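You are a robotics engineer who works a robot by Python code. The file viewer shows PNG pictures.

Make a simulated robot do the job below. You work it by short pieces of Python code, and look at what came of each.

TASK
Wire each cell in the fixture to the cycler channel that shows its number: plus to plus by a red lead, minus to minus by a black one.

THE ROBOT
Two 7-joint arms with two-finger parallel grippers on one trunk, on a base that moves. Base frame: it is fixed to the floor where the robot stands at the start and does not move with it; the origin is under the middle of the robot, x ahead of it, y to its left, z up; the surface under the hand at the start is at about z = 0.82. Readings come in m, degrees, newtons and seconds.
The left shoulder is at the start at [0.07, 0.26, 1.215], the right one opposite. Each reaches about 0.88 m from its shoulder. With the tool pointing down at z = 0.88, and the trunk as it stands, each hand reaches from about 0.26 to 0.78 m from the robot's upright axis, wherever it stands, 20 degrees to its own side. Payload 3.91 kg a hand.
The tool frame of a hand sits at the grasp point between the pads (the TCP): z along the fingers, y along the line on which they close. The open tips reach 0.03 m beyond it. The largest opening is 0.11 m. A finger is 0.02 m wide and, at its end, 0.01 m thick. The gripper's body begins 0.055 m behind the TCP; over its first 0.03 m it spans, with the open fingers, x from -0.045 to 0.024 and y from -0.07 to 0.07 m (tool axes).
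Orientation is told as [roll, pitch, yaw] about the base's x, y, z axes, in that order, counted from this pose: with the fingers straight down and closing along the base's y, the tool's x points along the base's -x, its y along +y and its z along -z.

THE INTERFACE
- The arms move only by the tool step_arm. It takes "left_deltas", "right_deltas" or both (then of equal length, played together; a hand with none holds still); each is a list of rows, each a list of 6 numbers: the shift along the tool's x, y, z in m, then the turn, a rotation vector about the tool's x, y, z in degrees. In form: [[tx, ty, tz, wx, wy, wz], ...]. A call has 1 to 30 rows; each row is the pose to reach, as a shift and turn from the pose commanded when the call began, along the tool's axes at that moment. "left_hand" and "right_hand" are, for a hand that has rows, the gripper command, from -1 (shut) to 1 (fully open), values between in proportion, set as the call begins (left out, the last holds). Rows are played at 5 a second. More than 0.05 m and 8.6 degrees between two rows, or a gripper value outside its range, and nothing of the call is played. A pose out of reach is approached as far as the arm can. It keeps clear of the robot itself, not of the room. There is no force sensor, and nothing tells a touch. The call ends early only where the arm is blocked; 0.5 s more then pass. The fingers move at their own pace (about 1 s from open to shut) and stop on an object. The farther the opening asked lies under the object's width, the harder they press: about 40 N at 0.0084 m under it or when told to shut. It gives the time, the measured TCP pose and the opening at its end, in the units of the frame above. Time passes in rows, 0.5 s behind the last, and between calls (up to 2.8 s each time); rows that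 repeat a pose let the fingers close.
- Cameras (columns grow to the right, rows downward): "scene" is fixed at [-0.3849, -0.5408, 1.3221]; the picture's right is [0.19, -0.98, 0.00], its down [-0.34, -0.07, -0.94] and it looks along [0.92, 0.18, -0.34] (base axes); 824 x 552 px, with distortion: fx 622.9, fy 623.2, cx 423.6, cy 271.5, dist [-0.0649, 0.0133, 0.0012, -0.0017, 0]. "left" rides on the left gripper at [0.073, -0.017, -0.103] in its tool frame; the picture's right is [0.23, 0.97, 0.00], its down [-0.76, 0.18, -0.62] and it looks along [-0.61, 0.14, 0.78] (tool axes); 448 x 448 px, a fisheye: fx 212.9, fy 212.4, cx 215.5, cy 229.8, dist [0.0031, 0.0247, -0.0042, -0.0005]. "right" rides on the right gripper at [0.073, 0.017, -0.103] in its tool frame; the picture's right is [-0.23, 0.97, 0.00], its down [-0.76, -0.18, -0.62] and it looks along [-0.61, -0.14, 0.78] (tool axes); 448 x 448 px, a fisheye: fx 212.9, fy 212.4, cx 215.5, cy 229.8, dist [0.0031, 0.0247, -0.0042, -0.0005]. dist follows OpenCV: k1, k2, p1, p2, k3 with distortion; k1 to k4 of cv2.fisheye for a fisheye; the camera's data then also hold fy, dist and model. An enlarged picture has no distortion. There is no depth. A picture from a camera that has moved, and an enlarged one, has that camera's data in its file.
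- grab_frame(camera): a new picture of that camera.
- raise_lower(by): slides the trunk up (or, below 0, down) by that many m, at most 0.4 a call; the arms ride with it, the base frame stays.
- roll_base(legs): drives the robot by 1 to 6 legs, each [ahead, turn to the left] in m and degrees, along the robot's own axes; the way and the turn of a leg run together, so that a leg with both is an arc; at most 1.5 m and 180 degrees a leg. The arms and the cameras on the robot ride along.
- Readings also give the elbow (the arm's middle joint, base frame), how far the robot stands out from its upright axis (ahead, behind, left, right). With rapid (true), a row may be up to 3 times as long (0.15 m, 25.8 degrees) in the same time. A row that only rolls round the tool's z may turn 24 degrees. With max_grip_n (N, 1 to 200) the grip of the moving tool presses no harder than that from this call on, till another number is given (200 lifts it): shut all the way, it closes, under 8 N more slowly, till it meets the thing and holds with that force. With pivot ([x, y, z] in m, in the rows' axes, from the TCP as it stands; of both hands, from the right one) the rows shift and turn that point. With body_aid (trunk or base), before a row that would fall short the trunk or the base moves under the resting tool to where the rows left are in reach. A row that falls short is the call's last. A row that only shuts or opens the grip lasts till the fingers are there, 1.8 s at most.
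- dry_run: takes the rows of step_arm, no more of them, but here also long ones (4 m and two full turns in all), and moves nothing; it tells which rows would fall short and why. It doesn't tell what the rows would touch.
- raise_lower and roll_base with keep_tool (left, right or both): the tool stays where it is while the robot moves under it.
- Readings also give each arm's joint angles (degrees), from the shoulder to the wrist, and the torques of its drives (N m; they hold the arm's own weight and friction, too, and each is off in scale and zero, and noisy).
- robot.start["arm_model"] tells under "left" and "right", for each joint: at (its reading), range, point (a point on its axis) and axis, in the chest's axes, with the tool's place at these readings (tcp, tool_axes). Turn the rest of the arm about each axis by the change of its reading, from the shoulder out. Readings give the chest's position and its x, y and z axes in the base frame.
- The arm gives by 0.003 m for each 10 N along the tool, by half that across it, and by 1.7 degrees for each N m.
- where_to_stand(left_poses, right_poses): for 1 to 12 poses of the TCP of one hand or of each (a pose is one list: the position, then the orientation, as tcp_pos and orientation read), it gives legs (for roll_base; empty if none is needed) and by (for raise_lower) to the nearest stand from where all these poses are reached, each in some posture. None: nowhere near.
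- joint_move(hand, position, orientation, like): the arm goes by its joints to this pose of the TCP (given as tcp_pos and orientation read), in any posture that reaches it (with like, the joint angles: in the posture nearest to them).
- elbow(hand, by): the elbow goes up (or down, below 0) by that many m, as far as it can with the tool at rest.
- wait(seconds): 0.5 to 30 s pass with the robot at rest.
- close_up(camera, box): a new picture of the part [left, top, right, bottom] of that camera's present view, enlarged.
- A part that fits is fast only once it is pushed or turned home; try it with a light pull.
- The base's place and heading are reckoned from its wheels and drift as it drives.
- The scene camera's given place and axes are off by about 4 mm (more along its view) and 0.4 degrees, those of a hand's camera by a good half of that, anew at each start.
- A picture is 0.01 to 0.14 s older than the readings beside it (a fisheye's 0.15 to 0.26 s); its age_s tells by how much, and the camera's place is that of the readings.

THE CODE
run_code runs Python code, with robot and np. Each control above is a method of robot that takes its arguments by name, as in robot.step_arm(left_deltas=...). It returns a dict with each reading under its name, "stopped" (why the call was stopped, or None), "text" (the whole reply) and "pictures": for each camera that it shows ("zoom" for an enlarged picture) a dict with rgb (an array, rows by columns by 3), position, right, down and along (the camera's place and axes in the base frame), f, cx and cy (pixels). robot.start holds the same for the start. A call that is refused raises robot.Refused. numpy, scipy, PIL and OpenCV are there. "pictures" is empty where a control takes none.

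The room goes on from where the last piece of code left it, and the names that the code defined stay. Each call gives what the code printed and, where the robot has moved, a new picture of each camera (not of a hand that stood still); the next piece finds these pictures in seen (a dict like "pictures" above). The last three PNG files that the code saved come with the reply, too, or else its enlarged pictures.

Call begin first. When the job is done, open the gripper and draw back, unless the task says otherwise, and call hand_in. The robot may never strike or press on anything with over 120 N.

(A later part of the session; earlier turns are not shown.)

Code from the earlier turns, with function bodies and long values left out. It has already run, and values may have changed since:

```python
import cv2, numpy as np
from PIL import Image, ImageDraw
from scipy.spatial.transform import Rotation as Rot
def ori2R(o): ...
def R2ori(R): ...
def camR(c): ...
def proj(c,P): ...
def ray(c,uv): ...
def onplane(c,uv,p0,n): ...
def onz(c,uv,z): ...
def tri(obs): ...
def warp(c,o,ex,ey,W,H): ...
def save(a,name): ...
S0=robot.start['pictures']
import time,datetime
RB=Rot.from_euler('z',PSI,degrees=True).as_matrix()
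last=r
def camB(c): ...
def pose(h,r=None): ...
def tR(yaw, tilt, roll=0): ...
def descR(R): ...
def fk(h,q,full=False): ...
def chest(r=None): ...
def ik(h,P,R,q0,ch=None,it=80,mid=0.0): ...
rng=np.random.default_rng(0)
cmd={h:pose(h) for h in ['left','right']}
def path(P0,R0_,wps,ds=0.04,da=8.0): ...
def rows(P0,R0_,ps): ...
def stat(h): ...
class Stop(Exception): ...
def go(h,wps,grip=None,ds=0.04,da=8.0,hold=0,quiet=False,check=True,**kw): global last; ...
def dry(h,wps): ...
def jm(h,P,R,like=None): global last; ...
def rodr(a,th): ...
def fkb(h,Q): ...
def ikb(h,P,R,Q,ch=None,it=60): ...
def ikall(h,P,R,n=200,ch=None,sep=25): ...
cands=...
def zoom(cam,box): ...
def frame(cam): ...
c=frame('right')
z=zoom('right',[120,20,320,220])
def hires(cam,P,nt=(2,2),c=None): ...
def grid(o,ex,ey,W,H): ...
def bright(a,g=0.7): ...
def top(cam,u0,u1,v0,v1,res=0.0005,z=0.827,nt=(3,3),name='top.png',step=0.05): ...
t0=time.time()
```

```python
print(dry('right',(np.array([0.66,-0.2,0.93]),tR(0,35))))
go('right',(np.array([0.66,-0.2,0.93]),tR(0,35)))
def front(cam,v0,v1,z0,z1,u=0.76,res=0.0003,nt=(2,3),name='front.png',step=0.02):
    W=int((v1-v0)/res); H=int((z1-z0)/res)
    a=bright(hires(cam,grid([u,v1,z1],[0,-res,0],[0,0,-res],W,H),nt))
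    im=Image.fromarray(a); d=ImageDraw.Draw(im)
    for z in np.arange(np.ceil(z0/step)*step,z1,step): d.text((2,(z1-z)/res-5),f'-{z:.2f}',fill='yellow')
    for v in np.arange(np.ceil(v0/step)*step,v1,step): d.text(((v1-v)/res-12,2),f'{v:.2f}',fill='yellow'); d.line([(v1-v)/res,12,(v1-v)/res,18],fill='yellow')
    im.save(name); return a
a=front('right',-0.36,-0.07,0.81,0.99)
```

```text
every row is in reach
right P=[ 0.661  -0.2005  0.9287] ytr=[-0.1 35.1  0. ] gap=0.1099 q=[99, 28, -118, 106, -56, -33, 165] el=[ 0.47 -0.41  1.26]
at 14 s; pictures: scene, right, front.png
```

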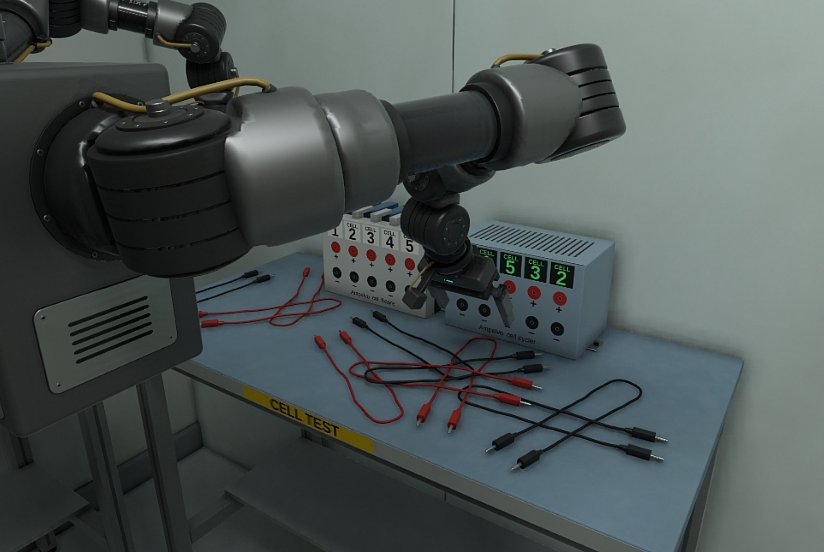

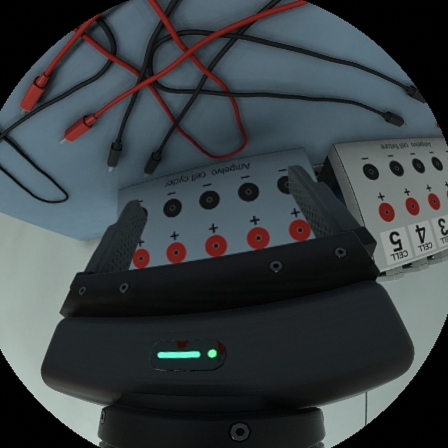

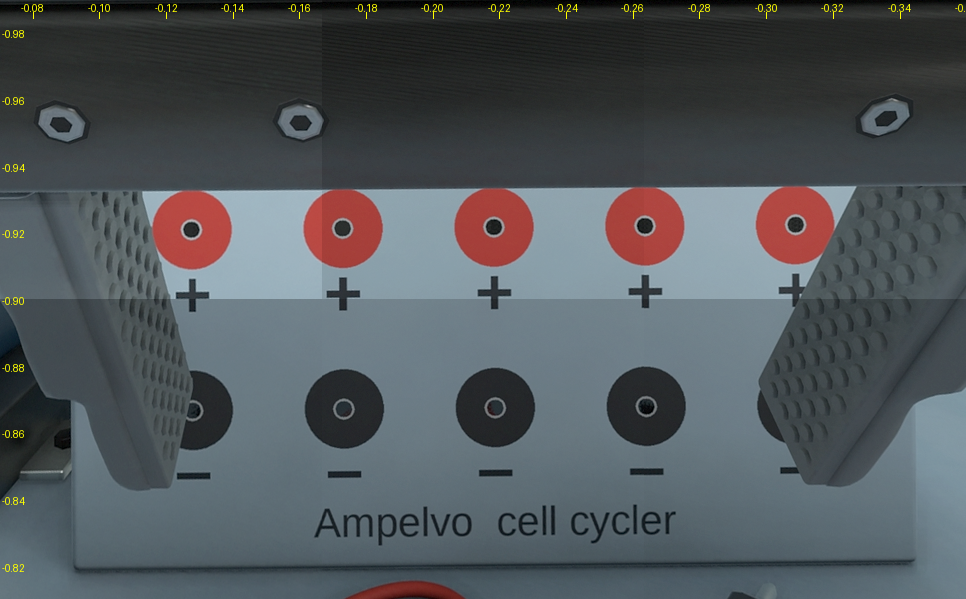

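```python
from scipy.optimize import least_squares
from scipy.ndimage import map_coordinates, gaussian_filter
def zoom_at(cam,c,P,rad):
    uv=proj(c,np.asarray(P)); d=np.linalg.norm(P-c['position']); h=max(rad/d*c['f']*1.25,8)
    H,W=c['rgb'].shape[:2]
    box=[max(uv[0]-h,0),max(uv[1]-h,0),min(uv[0]+h,W-1),min(uv[1]+h,H-1)]
    return zoom(cam,box)
def fitcircle(g,c0,rr,sign,tol=1.5,n=90):
    # g: 2D float; edge where g rises outward (sign=+1)
    th=np.arange(n)*2*np.pi/n; r=np.arange(rr[0],rr[1],0.25)
    X=c0[0]+np.outer(np.cos(th),r); Y=c0[1]+np.outer(np.sin(th),r)
    v=map_coordinates(g,[Y,X],order=1,mode='nearest'); d=sign*np.gradient(gaussian_filter(v,(0,4)),axis=1)
    k=d.argmax(1); pts=np.c_[X[np.arange(n),k],Y[np.arange(n),k]]
    return pts
def ransac_circle(pts,r0,dr,tol):
    best=None
    for it in range(400):
        p=pts[rng.choice(len(pts),3,replace=False)]
        A=2*(p[1:]-p[0]); b=(p[1:]**2).sum(1)-(p[0]**2).sum()
        if abs(np.linalg.det(A))<1: continue
        c=np.linalg.solve(A,b); r=np.linalg.norm(p[0]-c)
        if abs(r-r0)>dr: continue
        inl=np.abs(np.linalg.norm(pts-c,axis=1)-r)<tol
        if best is None or inl.sum()>best[0].sum(): best=(inl,c,r)
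    if best is None: return None
    inl,c,r=best
    for k in range(2):
        s=least_squares(lambda x:np.linalg.norm(pts[inl]-x[:2],axis=1)-x[2],np.r_[c,r]).x; c,r=s[:2],s[2]
        inl=np.abs(np.linalg.norm(pts-c,axis=1)-r)<tol
    return c,r,inl.mean()
def find_disc(cam,c,P,red,search=0.007,z=None):
    P=np.asarray(P,float); z=z or zoom_at(cam,c,P,0.014+search); res=0.00015; N=int((0.014+search)/res)
    a=warp(z,P+[0,N*res,N*res],[0,-res,0],[0,0,-res],2*N+1,2*N+1)
    g=a[...,1].astype(float); cc=np.array([N,N],float); r0=0.012/res
    for rr in [(r0-search/res,r0+search/res),(r0-10,r0+10)]:
        o=ransac_circle(fitcircle(g,cc,rr,1),r0,10,1.3)
        if o is None: return None
        cc,r,fr=o
    Q=P+np.array([0,-(cc[0]-N)*res,-(cc[1]-N)*res])
    im=bright(a).copy(); cv2.circle(im,(int(cc[0]*16),int(cc[1]*16)),int(r*16),(0,255,0) if fr>0.6 else (255,0,255),1,cv2.LINE_AA,4)
    return dict(P=Q,r=r*res,fr=fr,d=camR(z).T@(Q-z['position'])/np.linalg.norm(Q-z['position']),im=cv2.resize(im,(110,110),interpolation=cv2.INTER_AREA))
SOCK={}
for i in range(5):
    SOCK['C',i,'k']=np.array([0.76,-0.128-0.0453*i,0.868]); SOCK['C',i,'r']=np.array([0.76,-0.128-0.0453*i,0.922])
    SOCK['F',i,'k']=np.array([0.76,0.177-0.0453*i,0.868]); SOCK['F',i,'r']=np.array([0.76,0.177-0.0453*i,0.922])
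OBS=[]; VIEWS=[]
def survey(h,keys,search=0.007):
    c=frame(h); VIEWS.append((h,c['position'],camR(c),pose(h))); ims=[]
    for k in keys:
        uv=proj(c,SOCK[k])
        if np.linalg.norm(uv-[215,230])>195: ims.append(np.zeros((110,110,3),np.uint8)); continue
        o=find_disc(h,c,SOCK[k],k[2]=='r',search)
        if o is None: ims.append(np.zeros((110,110,3),np.uint8)); continue
        ims.append(o['im'])
        if o['fr']>0.6: OBS.append((len(VIEWS)-1,k,o['d'],o['r'],o['fr'],o['P']))
    return np.hstack(ims)
KC=[('C',i,k) for k in 'kr' for i in range(5)]; KF=[('F',i,k) for k in 'kr' for i in range(5)]
t0=time.time()
a=survey('right',KC); save(a,'s.png')
for o in OBS: print(o[1],o[5],round(o[3],5),round(o[4],2))
print(time.time()-t0)
a=front('right',-0.10,0.22,0.81,0.99,nt=(1,2))
```

```text
('C', 0, 'k') [ 0.76   -0.1279  0.867 ] 0.01187 0.67
('C', 1, 'k') [ 0.76   -0.1732  0.8675] 0.01191 1.0
('C', 2, 'k') [ 0.76   -0.2185  0.8679] 0.01189 1.0
('C', 3, 'k') [ 0.76   -0.2637  0.8683] 0.01188 1.0
('C', 0, 'r') [ 0.76   -0.1274  0.9213] 0.01188 0.93
('C', 1, 'r') [ 0.76   -0.1728  0.9216] 0.0119 0.92
('C', 2, 'r') [ 0.76  -0.218  0.922] 0.01187 0.93
('C', 3, 'r') [ 0.76   -0.2633  0.9224] 0.01186 0.92
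('C', 4, 'r') [ 0.76   -0.3083  0.9228] 0.01182 0.8
7.956045866012573
at 14 s; pictures: s.png, front.png
```

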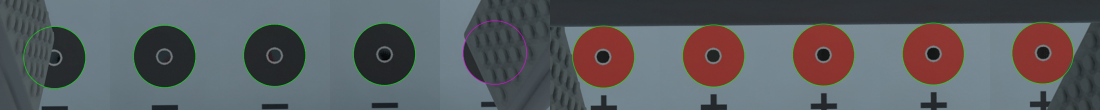

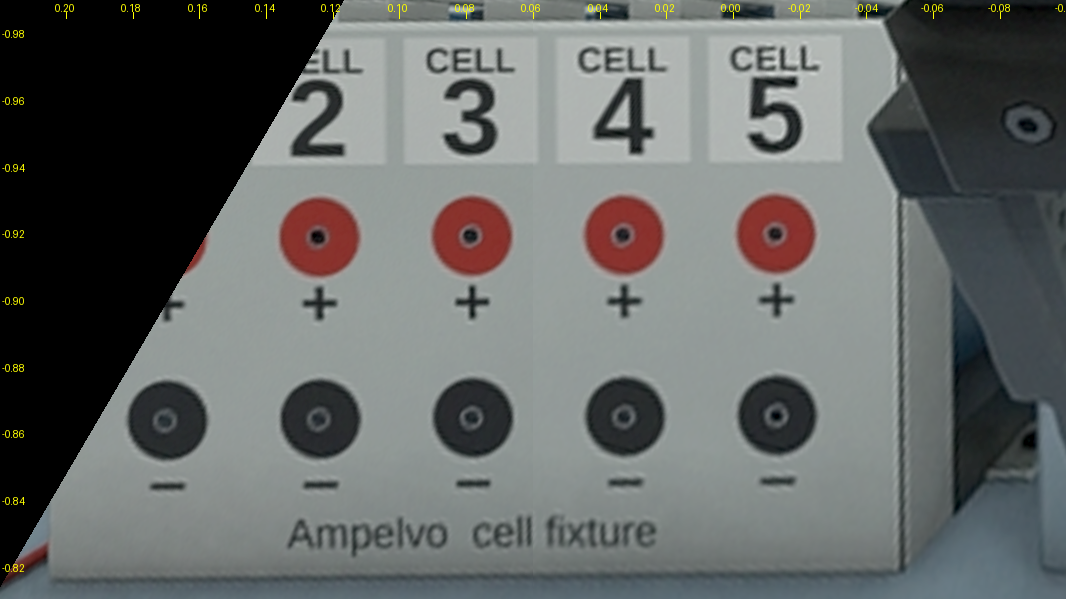

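```python
for i in range(5):
    SOCK['F',i,'k']=np.array([0.76,0.170-0.0456*i,0.866]); SOCK['F',i,'r']=np.array([0.76,0.170-0.0456*i,0.920])
ims=[]
sub=lambda K:[K[i] for i in (0,2,4,5,7,9)]
for P,ytr,K in [([0.69,-0.26,0.99],(0,15,0),sub(KC)),([0.69,-0.24,0.95],(35,40,0),sub(KC)),([0.66,-0.12,0.96],(0,40,15),sub(KC)),([0.68,0.02,0.95],(15,35,0),sub(KF)),([0.66,-0.02,1.0],(45,20,0),sub(KF))]:
    w=(np.array(P),tR(*ytr)); t=dry('right',w)
    if not t.startswith('every'): print(P,t); continue
    go('right',w); ims.append(survey('right',K))
save(np.vstack(ims),'s.png'); print(len(OBS))
```

```text
right P=[ 0.6908 -0.2588  0.9907] ytr=[-0.1 14.9 -0.2] gap=0.1099 q=[107, 29, -116, 86, -66, 3, 148] el=[ 0.46 -0.41  1.31]
right P=[ 0.6908 -0.2397  0.9509] ytr=[34.9 40.2 -0.3] gap=0.1099 q=[98, 45, -116, 101, -30, -12, 106] el=[ 0.41 -0.51  1.24]
right P=[ 0.66   -0.1226  0.9587] ytr=[ 0.1 40.2 15. ] gap=0.1099 q=[97, 27, -111, 110, -50, -38, 170] el=[ 0.48 -0.4   1.24]
right P=[0.6793 0.0206 0.9499] ytr=[14.9 34.9  0.2] gap=0.1099 q=[98, 1, -111, 86, -57, -23, 159] el=[ 0.5  -0.24  1.26]
right P=[ 0.6594 -0.0195  1.0001] ytr=[45.  20.   0.1] gap=0.1099 q=[106, 9, -111, 86, -56, 6, 126] el=[ 0.49 -0.29  1.31]
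36
at 22 s; pictures: scene, right, s.png
```

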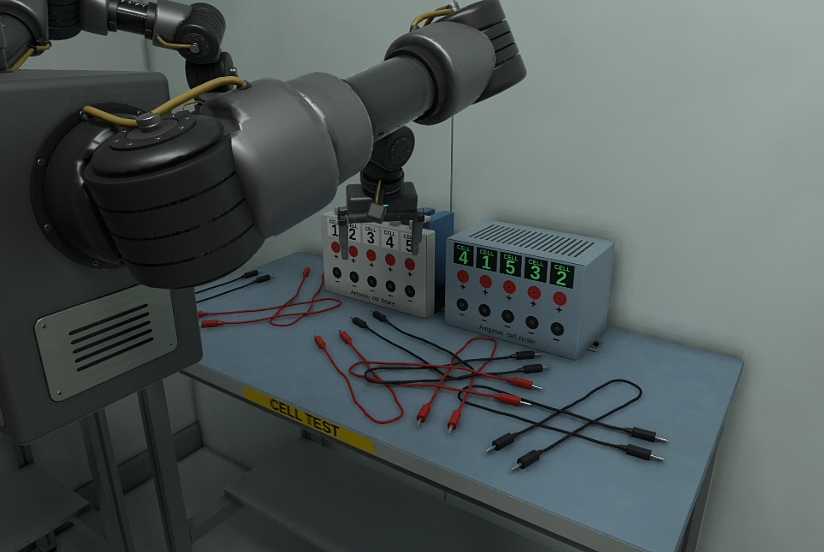

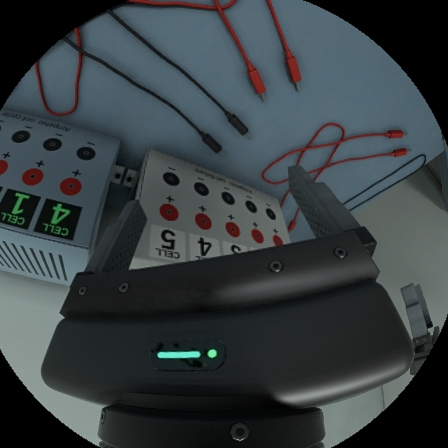

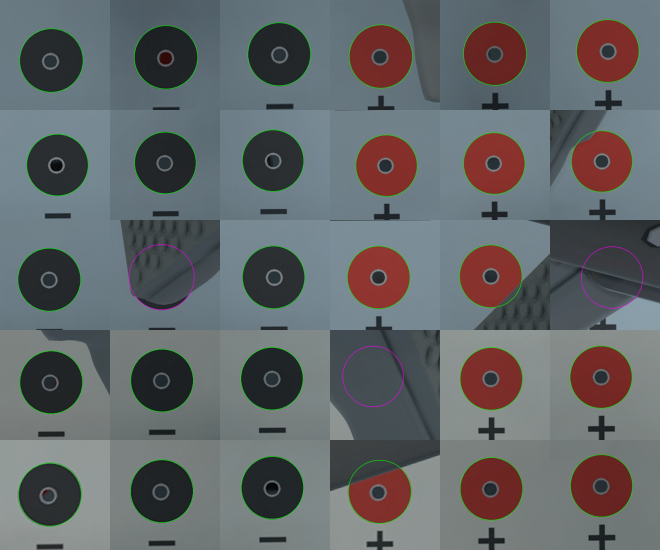

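```python
go('right',(np.array([0.55,-0.42,1.05]),tR(20,15)))
ims=[]
for P,ytr,K in [([0.69,0.12,0.99],(0,15,0),sub(KF)),([0.67,0.09,0.93],(0,35,0),sub(KF)),([0.69,0.12,0.95],(-35,40,0),sub(KF)),([0.66,0.06,0.96],(-5,40,-15),sub(KF)),([0.67,-0.06,0.96],(-25,35,0),[KC[0],KC[2],KC[4],KC[5],KC[7],KF[4],KF[9]][:6]),([0.66,0.0,1.0],(-45,20,0),sub(KC))]:
    w=(np.array(P),tR(*ytr)); t=dry('left',w)
    if not t.startswith('every'): print(P,t); continue
    go('left',w); ims.append(survey('left',K))
save(np.vstack(ims),'s.png'); print(len(OBS))
```

```text
right P=[ 0.547  -0.4204  1.0491] ytr=[20.  15.   0.2] gap=0.1099 q=[124, 63, -118, 113, -74, 8, 120] el=[ 0.29 -0.58  1.31]
left P=[0.6928 0.1171 0.9875] ytr=[ 0.3 14.7  0.4] gap=0.1101 q=[107, 9, -117, 78, -65, 7, 160] el=[0.48 0.3  1.31]
left P=[0.6718 0.0896 0.93  ] ytr=[ 0.2 35.1  0.1] gap=0.1101 q=[96, 10, -112, 94, -64, -30, 172] el=[0.49 0.3  1.24]
left P=[0.6924 0.1218 0.9485] ytr=[-35.1  40.2   0.3] gap=0.1101 q=[98, 28, -114, 99, -34, -18, 119] el=[0.46 0.42 1.24]
left P=[0.6616 0.061  0.96  ] ytr=[ -4.8  40.1 -14.9] gap=0.1101 q=[97, 18, -107, 104, -52, -35, 169] el=[0.48 0.36 1.23]
left P=[ 0.672  -0.0584  0.9601] ytr=[-24.5  34.8   0.1] gap=0.1101 q=[99, -2, -109, 83, -55, -19, 149] el=[0.49 0.22 1.25]
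left P=[0.6617 0.0004 0.9993] ytr=[-45.   20.2  -0.2] gap=0.1101 q=[106, 5, -109, 81, -58, 8, 124] el=[0.49 0.27 1.29]
65
at 33 s; pictures: scene, right, left, s.png
```

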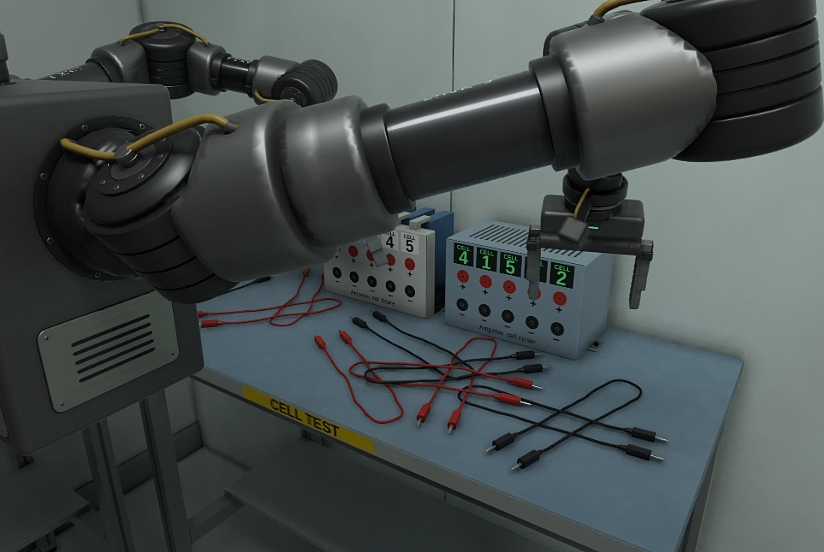

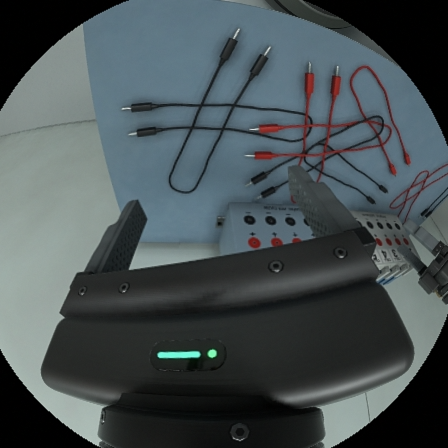

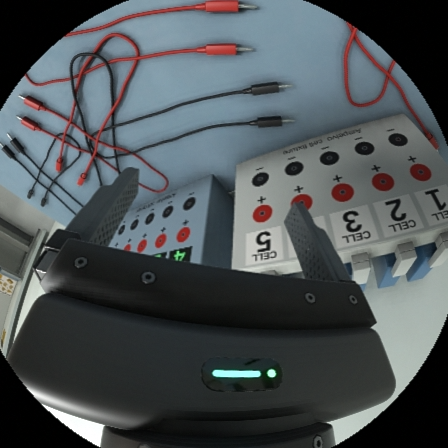

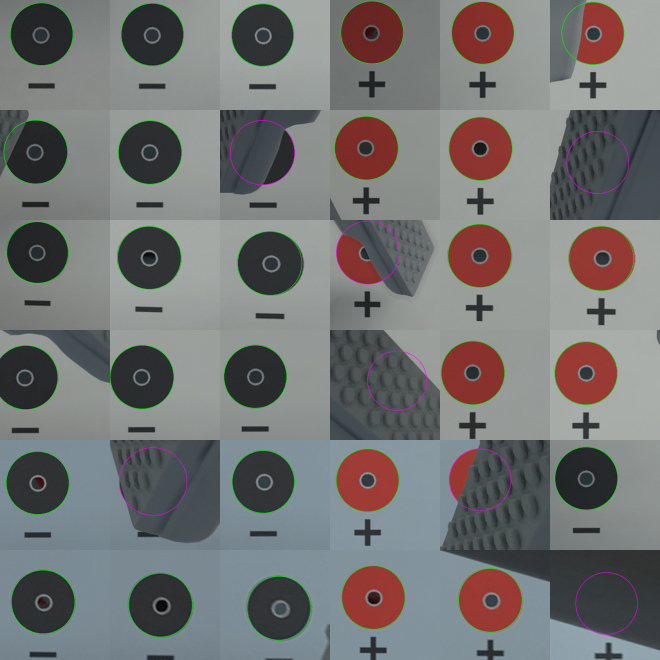

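```python
for h,cp,cR,(P,R) in VIEWS: print(h,R.T@(cp-P),np.degrees(Rot.from_matrix((R.T@cR)@(VIEWS[0 if h=='right' else -1][3][1].T@VIEWS[0 if h=='right' else -1][2]).T).as_rotvec()))
def sockmodel(x,k):
    o=x[0:4] if k[0]=='F' else x[4:8]; a=o[3]
    return o[:3]+np.array([np.sin(a),-np.cos(a),0])*x[8]*(k[1]-2)+np.array([0,0,x[9]*(k[2]=='r')])
def resid(x,sp=0.0004,sr=0.0015):
    out=[]; M={'right':x[10:16],'left':x[16:22]}; V=x[22:].reshape(-1,6)
    for vi,k,d,r,fr,_ in OBS:
        h,cp,cR,_=VIEWS[vi]; m=M[h]+V[vi]
        p=cp+cR@m[:3]; R=cR@Rot.from_rotvec(m[3:]).as_matrix()
        X=R.T@(sockmodel(x,k)-p); out+=list(np.cross(X,d)/0.0001)
    out+=list(x[10:13]/0.003)+list(x[16:19]/0.003)+list(x[13:16]/0.005)+list(x[19:22]/0.005)
    out+=list((V/np.array([sp]*3+[sr]*3)).ravel())
    return np.array(out)
x0=np.r_[0.76,0.079,0.866,0,0.76,-0.218,0.868,0,0.0455,0.055,np.zeros(12+6*len(VIEWS))]
s=least_squares(resid,x0,loss='soft_l1',x_scale=0.001); X=s.x
print(X[:10],X[10:16],X[16:22]); print(X[22:].reshape(-1,6)*1000)
rr=resid(X)[:3*len(OBS)].reshape(-1,3); print(np.linalg.norm(rr,axis=1).round(1))
print(np.sqrt(np.diag(np.linalg.inv(s.jac.T@s.jac)))[:22]*1000)
```

```text
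right [ 0.0725  0.0172 -0.1029] [0. 0. 0.]
right [ 0.0743  0.0165 -0.104 ] [-0.1744 -0.0471 -0.0139]
right [ 0.0732  0.0174 -0.1015] [-0.1121  0.017   0.0349]
right [ 0.0744  0.0187 -0.1034] [-0.1629 -0.0052  0.0514]
right [ 0.0735  0.0169 -0.1027] [-0.0593 -0.0981 -0.0723]
right [ 0.0721  0.0174 -0.1018] [-0.0263 -0.1229  0.1626]
left [ 0.0717 -0.017  -0.1033] [-0.2171 -0.1553  0.0564]
left [ 0.0716 -0.0178 -0.1018] [-0.0723 -0.2235 -0.0626]
left [ 0.0711 -0.0176 -0.1024] [-0.0241 -0.342  -0.0648]
left [ 0.0732 -0.0167 -0.1017] [-0.2704 -0.2912  0.0234]
left [ 0.0719 -0.0179 -0.1028] [ 0.0766 -0.367   0.0538]
left [ 0.0721 -0.0169 -0.103 ] [0. 0. 0.]
[ 0.7614  0.0837  0.8696  0.002   0.7616 -0.2154  0.8697  0.0007  0.0459  0.0548] [ 0.0026  0.0009 -0.0004 -0.0059  0.0017  0.0062] [-0.0008 -0.0022  0.0037 -0.001  -0.0002 -0.0033]
[[ 0.2     0.0692 -2.1093  0.9204  0.2382  2.2692]
 [ 0.2831 -0.4071  0.3662  0.9785  0.5525  2.6658]
 [-0.5143  0.4108 -1.9338 -0.6737 -0.0963  0.0128]
 [ 0.0559  0.2034  0.2114 -0.6112  0.6127 -1.4783]
 [ 0.1911 -0.2447  0.1717  0.4879  0.0919 -0.5909]
 [-0.4116 -0.0273  0.1775 -2.1538 -1.8706 -0.6778]
 [ 1.1018 -0.1978 -0.8838  1.0458  0.0782  0.4208]
 [ 0.0203  0.4291  0.2534 -0.9425 -0.4185  0.1076]
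 [-3.776  -0.5864 -0.0685  0.8322 26.7958 -9.9707]
 [ 0.0134  0.5268  0.0483 -0.4574 -9.7476  0.5984]
 [-0.4151 -0.2325  0.0659  1.4286 -1.4236  4.1431]
 [ 0.346   0.0666  0.1574 -7.6646  2.8558 -2.216 ]]
[0.4 0.3 0.6 0.8 0.8 0.4 0.5 0.7 0.2 0.2 0.3 0.1 0.4 0.2 0.2 0.7 0.2 0.3 0.1 0.6 0.1 0.2 0.2 0.2 0.4 0.4 0.3 0.1 0.2 0.1 0.8 0.8 0.6 0.8 0.6 0.8 0.1 0.4 0.5
 0.1 0.7 0.4 0.4 0.3 0.2 0.5 1.3 1.9 1.3 5.3 0.7 1.5 0.6 1.1 1.  0.1 0.1 0.3 0.2 0.2 0.1 0.3 0.5 0.4 0.2]
[0.814  0.7531 1.2406 2.3684 0.794  0.9082 1.1855 2.3806 0.1088 0.135  0.8795 1.0442 0.8546 1.6645 2.241  1.1808 0.8019 1.0116 0.8607 1.8734 2.3465 1.3113]
at 33 s; pictures: none, as the robot has not moved
```

```python
def wait(s=0.5):
    global last
    last=robot.wait(seconds=s); return last
jm('left',[0.67,0.09,0.97],tR(-10,35),like=last['left_joint angles'])
go('left',(np.array([0.67,0.09,0.93]),tR(-20,35)))
for i in range(5):
    c=frame('left'); o=find_disc('left',c,SOCK['F',2,'k'],False)
    print(last['t'],pose('left')[0],c['position'],o['d'],o['P'],pose('right')[0],chest()[0],last['robot x, y, heading'])
    wait(0.5)
```

```text
left P=[0.67   0.0899 0.9703] ytr=[-9.7 34.7  0. ] gap=0.1101 q=[99, 16, -106, 99, -65, -27, 161] el=[0.48 0.34 1.25]
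left P=[0.6704 0.0902 0.9305] ytr=[-20.1  35.2  -0.2] gap=0.1101 q=[94, 20, -107, 99, -54, -28, 143] el=[0.48 0.37 1.22]
35.5 [0.6704 0.0902 0.9305] [0.5524 0.1151 0.9728] [ 0.0667 -0.1476  0.9868] [0.76   0.0837 0.8712] [ 0.5463 -0.4199  1.0487] [0.0493 0.001  1.2054] [0.0436, -0.0185, -21.9]
36.0 [0.6705 0.09   0.9304] [0.5525 0.1149 0.9727] [ 0.0704 -0.1481  0.9865] [0.76   0.0844 0.871 ] [ 0.5464 -0.4197  1.0486] [0.0496 0.0012 1.2054] [0.0436, -0.0185, -21.9]
36.5 [0.6705 0.09   0.9303] [0.5526 0.1148 0.9726] [ 0.0717 -0.148   0.9864] [0.76   0.0846 0.8709] [ 0.5465 -0.4196  1.0486] [0.0496 0.0012 1.2054] [0.0436, -0.0185, -21.9]
37.0 [0.6706 0.0899 0.9304] [0.5526 0.1148 0.9727] [ 0.0721 -0.1482  0.9863] [0.76   0.0847 0.8709] [ 0.5465 -0.4197  1.0486] [0.0496 0.0012 1.2054] [0.0436, -0.0185, -21.9]
37.5 [0.6706 0.0899 0.9304] [0.5526 0.1148 0.9727] [ 0.0721 -0.1482  0.9863] [0.76   0.0847 0.8709] [ 0.5465 -0.4197  1.0486] [0.0496 0.0012 1.2054] [0.0436, -0.0185, -21.9]
at 38 s; pictures: scene, left, 177_zoom.png, 180_zoom.png, 183_zoom.png
```

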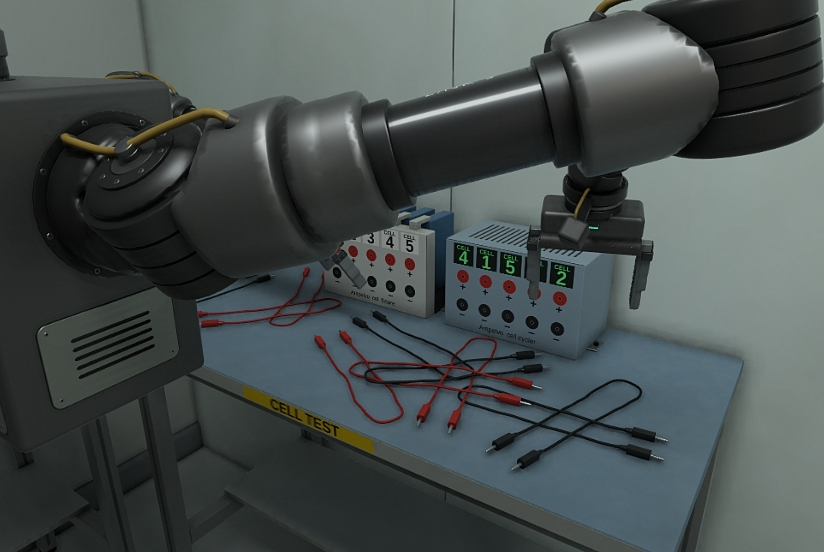

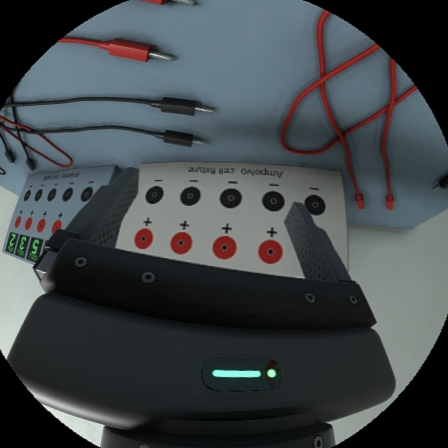

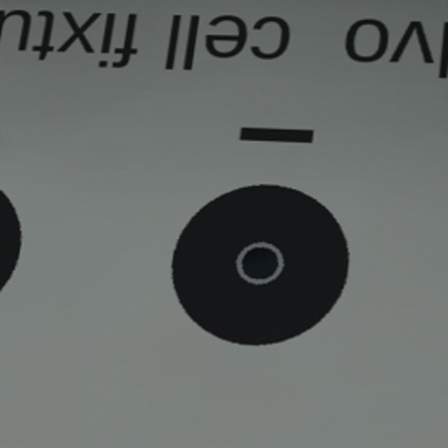

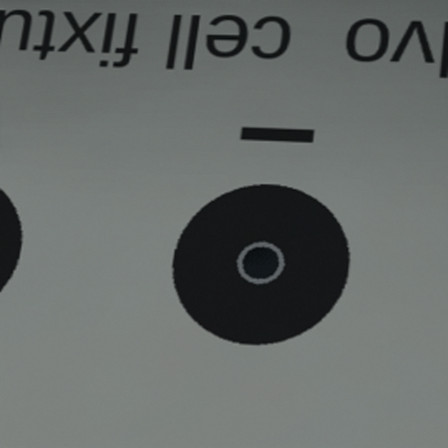

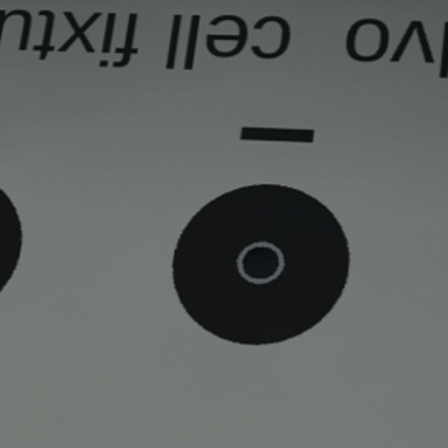

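```python
OBS=[]; VIEWS=[]; CM=[]
ims=[]
for P,ytr,K in [([0.69,0.12,0.99],(-5,15,0),sub(KF)),([0.71,0.09,0.91],(-5,35,0),KF[1:4]+KF[5:8]),([0.69,0.12,0.95],(-35,40,0),sub(KF)),([0.66,0.06,0.96],(-10,40,-15),sub(KF)),([0.67,-0.06,0.96],(-25,35,0),[KC[0],KC[1],KC[4],KC[5],KC[9],KF[4]]),([0.66,0.0,1.0],(-45,20,0),sub(KC))]:
    w=(np.array(P),tR(*ytr)); t=dry('left',w)
    if not t.startswith('every'): print(P,t); continue
    go('left',w); wait(1.5); ims.append(survey('left',K)); CM.append(cmd['left'])
go('left',(np.array([0.6,0.35,1.05]),tR(-20,15)))
save(np.vstack(ims),'s.png'); print(len(OBS))
```

```text
left P=[0.6908 0.1209 0.9898] ytr=[-4.9 15.1  0. ] gap=0.1101 q=[104, 12, -106, 78, -72, 3, 152] el=[0.49 0.32 1.28]
left P=[0.7102 0.0909 0.9098] ytr=[-4.9 35.  -0.1] gap=0.1101 q=[94, 12, -111, 86, -57, -27, 156] el=[0.49 0.31 1.22]
left P=[0.6902 0.1212 0.952 ] ytr=[-35.3  40.2   0.1] gap=0.1101 q=[99, 29, -113, 100, -36, -18, 120] el=[0.46 0.43 1.24]
left P=[0.6615 0.0603 0.9595] ytr=[-10.   39.9 -15. ] gap=0.1101 q=[96, 21, -107, 105, -48, -32, 161] el=[0.48 0.37 1.23]
left P=[ 0.6702 -0.0594  0.9606] ytr=[-24.9  34.8  -0.1] gap=0.1101 q=[99, -1, -108, 84, -55, -19, 149] el=[0.49 0.23 1.25]
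left P=[ 0.6613 -0.0005  0.9997] ytr=[-45.2  20.3  -0.4] gap=0.1101 q=[106, 6, -109, 82, -58, 7, 125] el=[0.48 0.27 1.3 ]
left P=[0.598  0.3516 1.0471] ytr=[-20.1  14.8  -0.1] gap=0.1101 q=[119, 49, -114, 106, -71, 9, 126] el=[0.36 0.53 1.32]
31
at 57 s; pictures: scene, left, s.png
```

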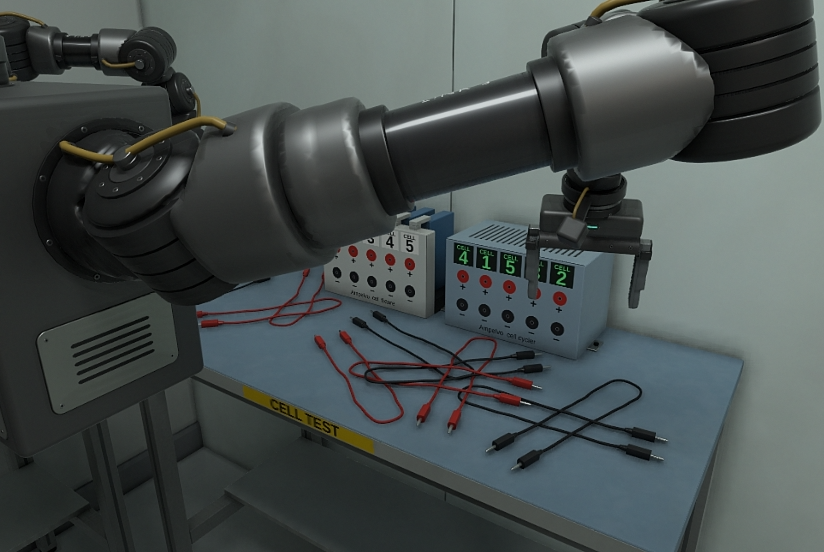

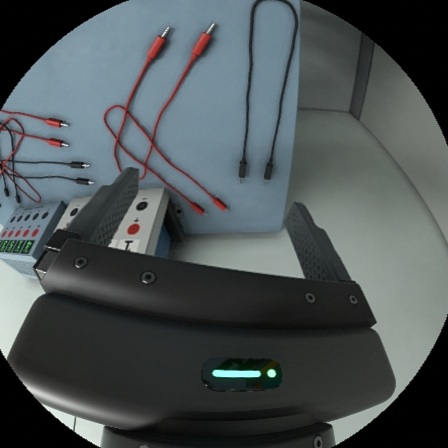

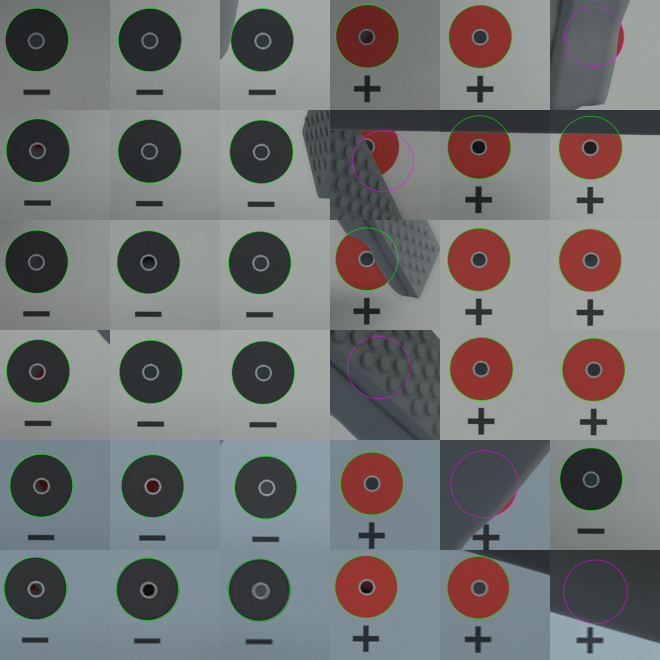

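```python
jm('right',[0.58,-0.36,1.05],tR(15,15),like=last['right_joint angles'])
ims=[]
for P,ytr,K in [([0.69,-0.26,0.99],(5,15,0),sub(KC)),([0.71,-0.22,0.91],(0,35,0),KC[1:4]+KC[6:9]),([0.69,-0.24,0.95],(35,40,0),sub(KC)),([0.66,-0.12,0.96],(10,40,15),sub(KC)),([0.68,0.02,0.95],(15,35,0),sub(KF)),([0.66,-0.02,1.0],(45,20,0),sub(KF))]:
    w=(np.array(P),tR(*ytr)); t=dry('right',w)
    if not t.startswith('every'): print(P,t); continue
    go('right',w); wait(1.5); ims.append(survey('right',K)); CM.append(cmd['right'])
save(np.vstack(ims),'s.png'); print(len(OBS))
x0=np.r_[0.76,0.083,0.869,0,0.76,-0.216,0.869,0,0.046,0.055,np.zeros(12+6*len(VIEWS))]
f=lambda x:resid(x,0.0006,0.002)
s=least_squares(f,x0,x_scale=0.001); X=s.x
print(X[:10],X[10:16],X[16:22]); print(X[22:].reshape(-1,6)*1000)
rr=f(X)[:3*len(OBS)].reshape(-1,3); print(np.linalg.norm(rr,axis=1).round(1))
print(np.sqrt(np.diag(np.linalg.inv(s.jac.T@s.jac)))[:22]*1000)
```

```text
right P=[ 0.5798 -0.3607  1.0488] ytr=[15.1 14.9  0.1] gap=0.1099 q=[126, 51, -123, 112, -67, 8, 134] el=[ 0.34 -0.54  1.34]
right P=[ 0.6907 -0.2595  0.9897] ytr=[ 4.7 14.9  0.1] gap=0.1099 q=[112, 28, -122, 87, -61, 8, 145] el=[ 0.45 -0.41  1.31]
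right P=[ 0.7114 -0.219   0.9101] ytr=[-0.1 35.   0.1] gap=0.1099 q=[98, 28, -119, 95, -50, -27, 154] el=[ 0.46 -0.41  1.23]
right P=[ 0.691  -0.2383  0.9504] ytr=[35.1 40.2  0.1] gap=0.1099 q=[102, 44, -121, 102, -29, -10, 109] el=[ 0.41 -0.5   1.24]
right P=[ 0.6588 -0.1173  0.959 ] ytr=[10.  40.1 15.1] gap=0.1099 q=[100, 30, -114, 110, -40, -30, 158] el=[ 0.46 -0.42  1.25]
right P=[0.6798 0.0194 0.9482] ytr=[14.9 34.9 -0.2] gap=0.1099 q=[100, 1, -112, 86, -58, -22, 160] el=[ 0.5  -0.23  1.25]
right P=[ 0.6603 -0.0207  0.9982] ytr=[44.9 20.  -0.1] gap=0.1099 q=[107, 9, -111, 86, -56, 7, 126] el=[ 0.49 -0.29  1.3 ]
62
[ 0.7626  0.0839  0.8711  0.0042  0.7635 -0.2162  0.8712  0.0031  0.046   0.055 ] [ 0.0026  0.003  -0.0005 -0.0041  0.0036  0.0064] [-0.0004  0.0002  0.0029 -0.0014  0.0002 -0.0044]
[[-0.2558  0.0408  0.1728 -0.1199 -0.7645  0.4828]
 [-0.3319 -0.1302  0.3593  0.0142 -0.4167 -1.5686]
 [ 0.3523  0.4138 -0.3398 -0.1485  0.8778  1.1411]
 [ 0.2237  0.1539 -0.0616 -0.5792  0.4459  0.1665]
 [ 0.308   0.1213 -0.4761 -0.2166 -0.2726 -0.4324]
 [-0.3129 -0.5926  0.4595  0.8255  0.1562 -0.4936]
 [-0.445   0.6409  0.2251 -1.9549 -1.0117 -0.4131]
 [-0.0271 -0.0153 -0.4731  0.2253 -0.1247 -0.2376]
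 [ 0.3837 -0.3336  0.2567  0.9817  0.0392  0.2402]
 [ 0.2178  0.1563  0.2589 -0.6881  0.7597  0.433 ]
 [-0.3808 -0.3048  0.5577  0.1621 -0.6002  0.9986]
 [ 0.3564 -0.025  -0.8454  0.6158  1.5176 -0.0046]]
[0.  0.3 0.1 0.2 0.  0.8 0.1 0.5 0.5 0.2 0.7 0.5 0.1 0.9 0.2 0.3 0.1 0.2 0.2 0.1 0.2 0.2 0.3 0.3 0.2 0.1 0.4 0.4 0.1 0.5 0.3 0.1 0.1 0.2 0.1 0.2 0.4 0.5 0.4
 0.2 0.1 0.3 0.1 0.3 0.3 0.2 0.1 0.5 0.3 0.2 0.2 0.1 0.1 0.4 0.4 0.4 0.1 0.4 0.5 0.1 0.6 0.3]
[0.7155 0.7468 0.9834 2.1685 0.7399 0.7688 0.9874 2.0944 0.1002 0.1237 0.778  0.9285 0.7839 1.5279 2.0311 1.1292 0.7909 0.9299 0.7836 1.546  2.0337 1.1315]
at 76 s; pictures: scene, right, s.png
```

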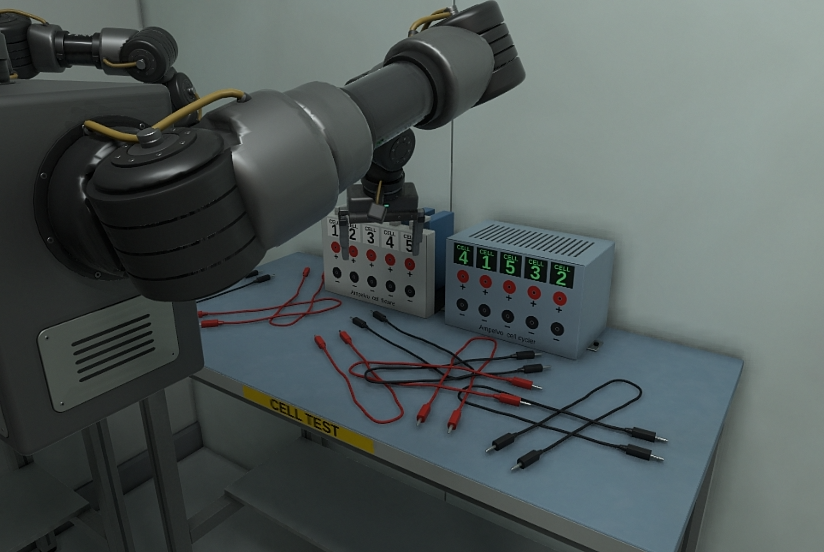

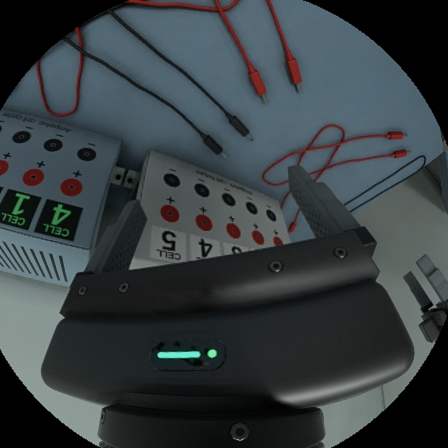

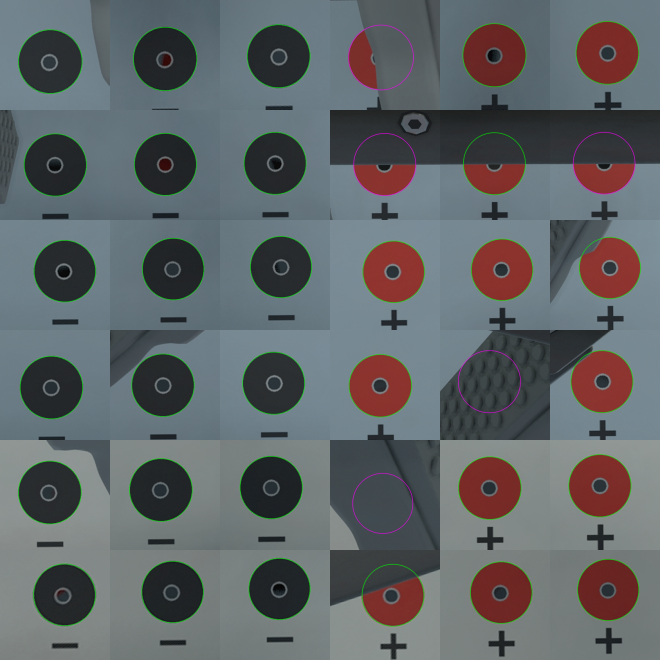

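```python
XC=X.copy(); MOUNT={'right':XC[10:16],'left':XC[16:22],'scene':np.zeros(6)}
XC[3]=XC[7]=0.0033; 
for k in SOCK: SOCK[k]=sockmodel(XC,k)
def camC(c,cam):
    d=camB(c); R=camR(d); m=MOUNT[cam]
    d['position']=d['position']+R@m[:3]; R=R@Rot.from_rotvec(m[3:]).as_matrix()
    d['right'],d['down'],d['along']=R.T; return d
def zoom(cam,box):
    r=robot.close_up(camera=cam,box=[int(round(b)) for b in box]); return camC(r['pictures']['zoom'],cam)
def frame(cam):
    r=robot.grab_frame(camera=cam); return camC(r['pictures'][cam],cam)
# camera in tool frame
CT={}
for h,sg in [('right',1),('left',-1)]:
    Rn=camR(camB(S0[h])); Rt=RB.T@ori2R([0,0,0])
    Rm=Rot.from_matrix([v[3][1].T@v[2] for v in VIEWS if v[0]==h]).mean().as_matrix()
    pm=np.mean([v[3][1].T@(v[1]-v[3][0]) for v in VIEWS if v[0]==h],0)
    print(h,pm,Rm.T)
    CT[h]=(np.array([0.073,0.017*sg,-0.103])+Rm@MOUNT[h][:3],Rm@Rot.from_rotvec(MOUNT[h][3:]).as_matrix())
print(CT)
go('right',(np.array([0.60,0.03,0.93]),tR(45,10))); wait(1.5)
c=frame('right')
z1=zoom_at('right',c,np.array([0.585,0.035,0.827]),0.06); 
z2=zoom_at('right',c,np.array([0.69,0.035,0.827]),0.06); 
save(np.hstack([bright(cv2.resize(z['rgb'],(600,600))) for z in (z1,z2)]),'s.png')
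a=top('right',0.53,0.75,-0.05,0.10,res=0.0002,name='topR.png',nt=(3,2),step=0.02)
a=front('right',-0.06,0.1,0.80,0.89,u=0.763,res=0.0002,nt=(1,2),step=0.01)
```

```text
right [ 0.0732  0.0163 -0.1028] [[-0.2259  0.9742 -0.0003]
 [-0.7622 -0.177  -0.6226]
 [-0.6066 -0.1404  0.7825]]
left [ 0.0724 -0.017  -0.1033] [[ 0.2267  0.974   0.0008]
 [-0.7613  0.1778 -0.6236]
 [-0.6075  0.1408  0.7817]]
{'right': (array([ 0.0705,  0.0191, -0.1052]), array([[-0.2285, -0.7583, -0.6106],
       [ 0.9735, -0.1826, -0.1376],
       [-0.0071, -0.6258,  0.7799]])), 'left': (array([ 0.071 , -0.017 , -0.1009]), array([[ 0.2302, -0.7594, -0.6086],
       [ 0.9731,  0.1818,  0.1412],
       [ 0.0035, -0.6247,  0.7809]]))}
right P=[0.5996 0.0302 0.9299] ytr=[44.9 10.1 -0.2] gap=0.1099 q=[101, -2, -112, 84, -62, 7, 133] el=[ 0.49 -0.21  1.27]
at 79 s; pictures: scene, right, s.png, topR.png, front.png
```

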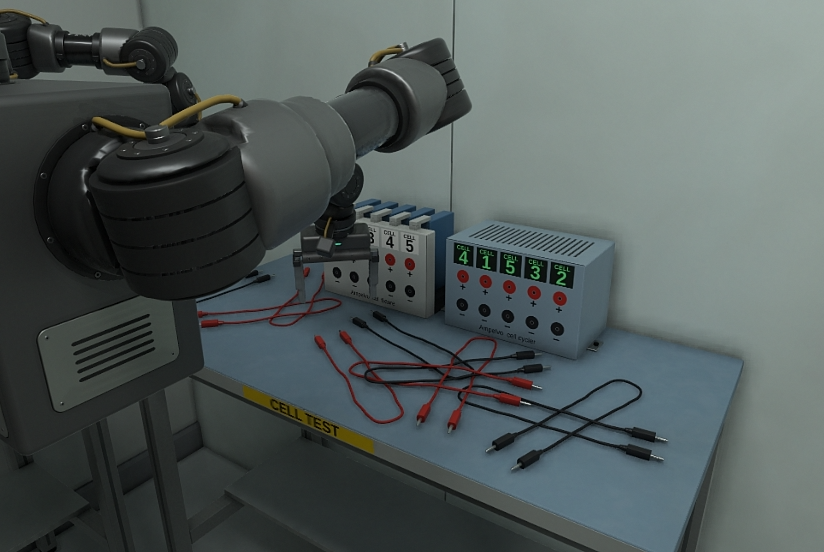

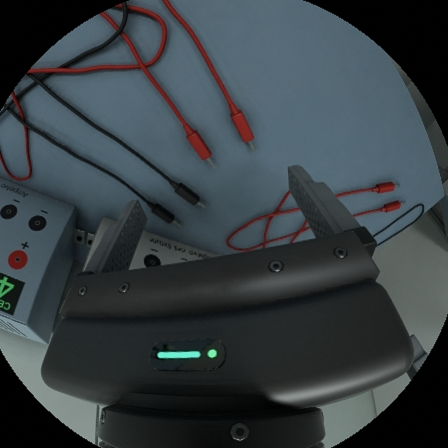

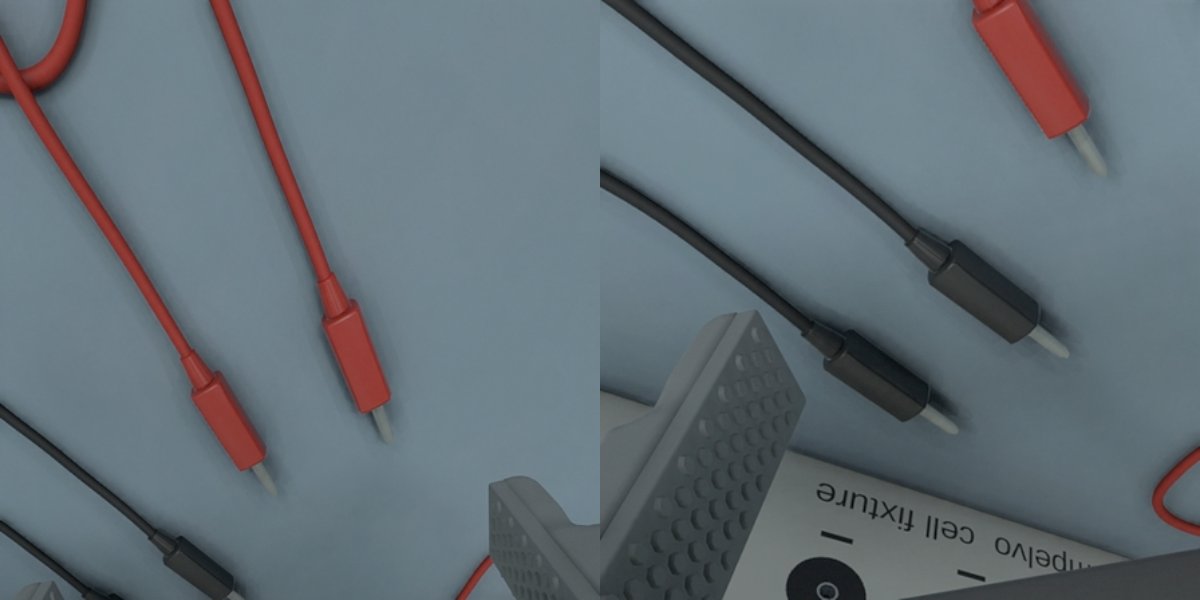

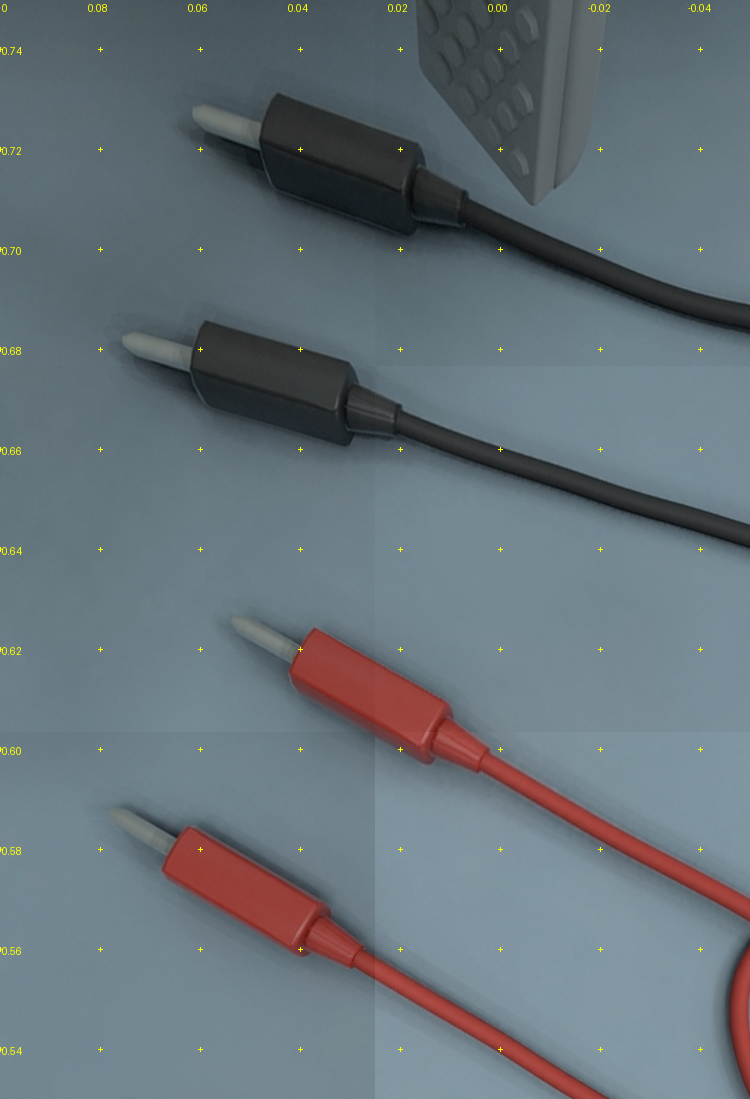

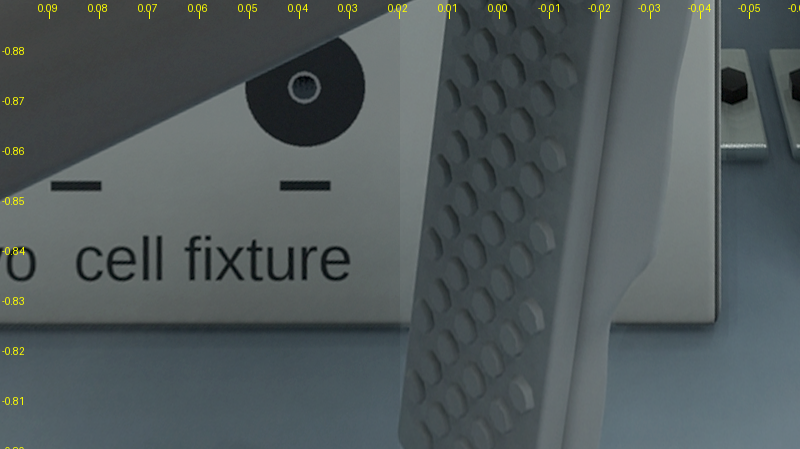

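```python
ZT=0.8231; ZP=ZT+0.006; TILT=30
def grasp_pose(u,v,yaw,tilt=TILT,back=0.001,clear=0.0015,zt=None):
    # (u,v): housing centre. fingertip centre sits 'back' behind it; low corner 'clear' above the table
    R=tR(yaw,tilt); d=np.array([np.cos(np.radians(yaw)),np.sin(np.radians(yaw)),0])
    tip=np.array([u,v,(zt or ZT)+clear+0.01*np.sin(np.radians(abs(tilt)))])-back*d
    return tip-0.03*R[:,2],R
PL=dict(B1a=(0.735,0.41,-5),B1b=(0.73,0.365,-5),R1a=(0.815,0.315,30),R1b=(0.825,0.265,30),R2a=(0.515,0.325,143),R2b=(0.505,0.27,135),B2a=(0.717,0.032,72),B2b=(0.673,0.045,73),R3a=(0.612,0.026,62),R3b=(0.572,0.05,61),
 B3a=(0.725,-0.275,-42),B3b=(0.69,-0.305,-45),R4a=(0.637,-0.31,-82),R4b=(0.585,-0.315,-76),R5a=(0.485,-0.228,-165),R5b=(0.495,-0.274,-167),B5a=(0.485,-0.353,165),B5b=(0.472,-0.397,168),B4a=(0.60,-0.5,-85),B4b=(0.56,-0.5,-85))
for n,(u,v,y) in PL.items():
    s=n
    for h in ['left','right']:
        o=[o for o in ikall(h,*grasp_pose(u,v,y),n=80) if o[0][1]<90 and o[0][2]<30]
        s+=f" | {h}: "+(f"{o[0][0].round().astype(int).tolist()} m{o[0][2]:.0f}" if o else '-')
    print(s)
```

```text
B1a | left: [87, 47, -109, 79, -41, -11, 115] m38 | right: -
B1b | left: [86, 45, -107, 83, -44, -17, 119] m40 | right: -
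R1a | left: [56, 15, -28, 52, -46, -73, 89] m38 | right: -
R1b | left: [62, 11, -38, 45, -49, -69, 98] m34 | right: -
R2a | left: [99, 17, -138, 85, -74, 26, -67] m9 | right: -
R2b | left: [96, 13, -128, 88, -81, 21, -66] m3 | right: -
B2a | left: [62, -21, -41, 29, -9, -99, 116] m2 | right: [80, 5, -94, 54, -52, 6, 68] m28
B2b | left: [62, -20, -25, 27, -68, -108, 169] m3 | right: [85, 8, -107, 71, -42, 5, 83] m31
R3a | left: - | right: [79, 16, -96, 92, -51, -17, 97] m33
R3b | left: [96, -21, -129, 78, -79, 3, -113] m2 | right: [87, 11, -110, 100, -42, -19, 111] m34
B3a | left: - | right: [38, 12, -26, 84, -4, -100, 65] m15
B3b | left: - | right: [99, 18, -134, 87, -62, -16, -154] m13
R4a | left: - | right: [97, 11, -133, 79, -76, -1, -120] m8
R4b | left: - | right: [99, 16, -133, 98, -76, -8, -112] m8
R5a | left: - | right: [99, 15, -133, 90, -66, 34, -36] m14
R5b | left: - | right: [99, 19, -135, 88, -68, 34, -41] m12
B5a | left: - | right: [97, 38, -130, 86, -71, 34, -32] m13
B5b | left: - | right: [98, 41, -133, 86, -72, 33, -40] m12
B4a | left: - | right: [100, 36, -137, 86, -71, -10, -134] m10
B4b | left: - | right: [102, 39, -139, 96, -71, -14, -127] m8
at 79 s; pictures: none, as the robot has not moved
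```

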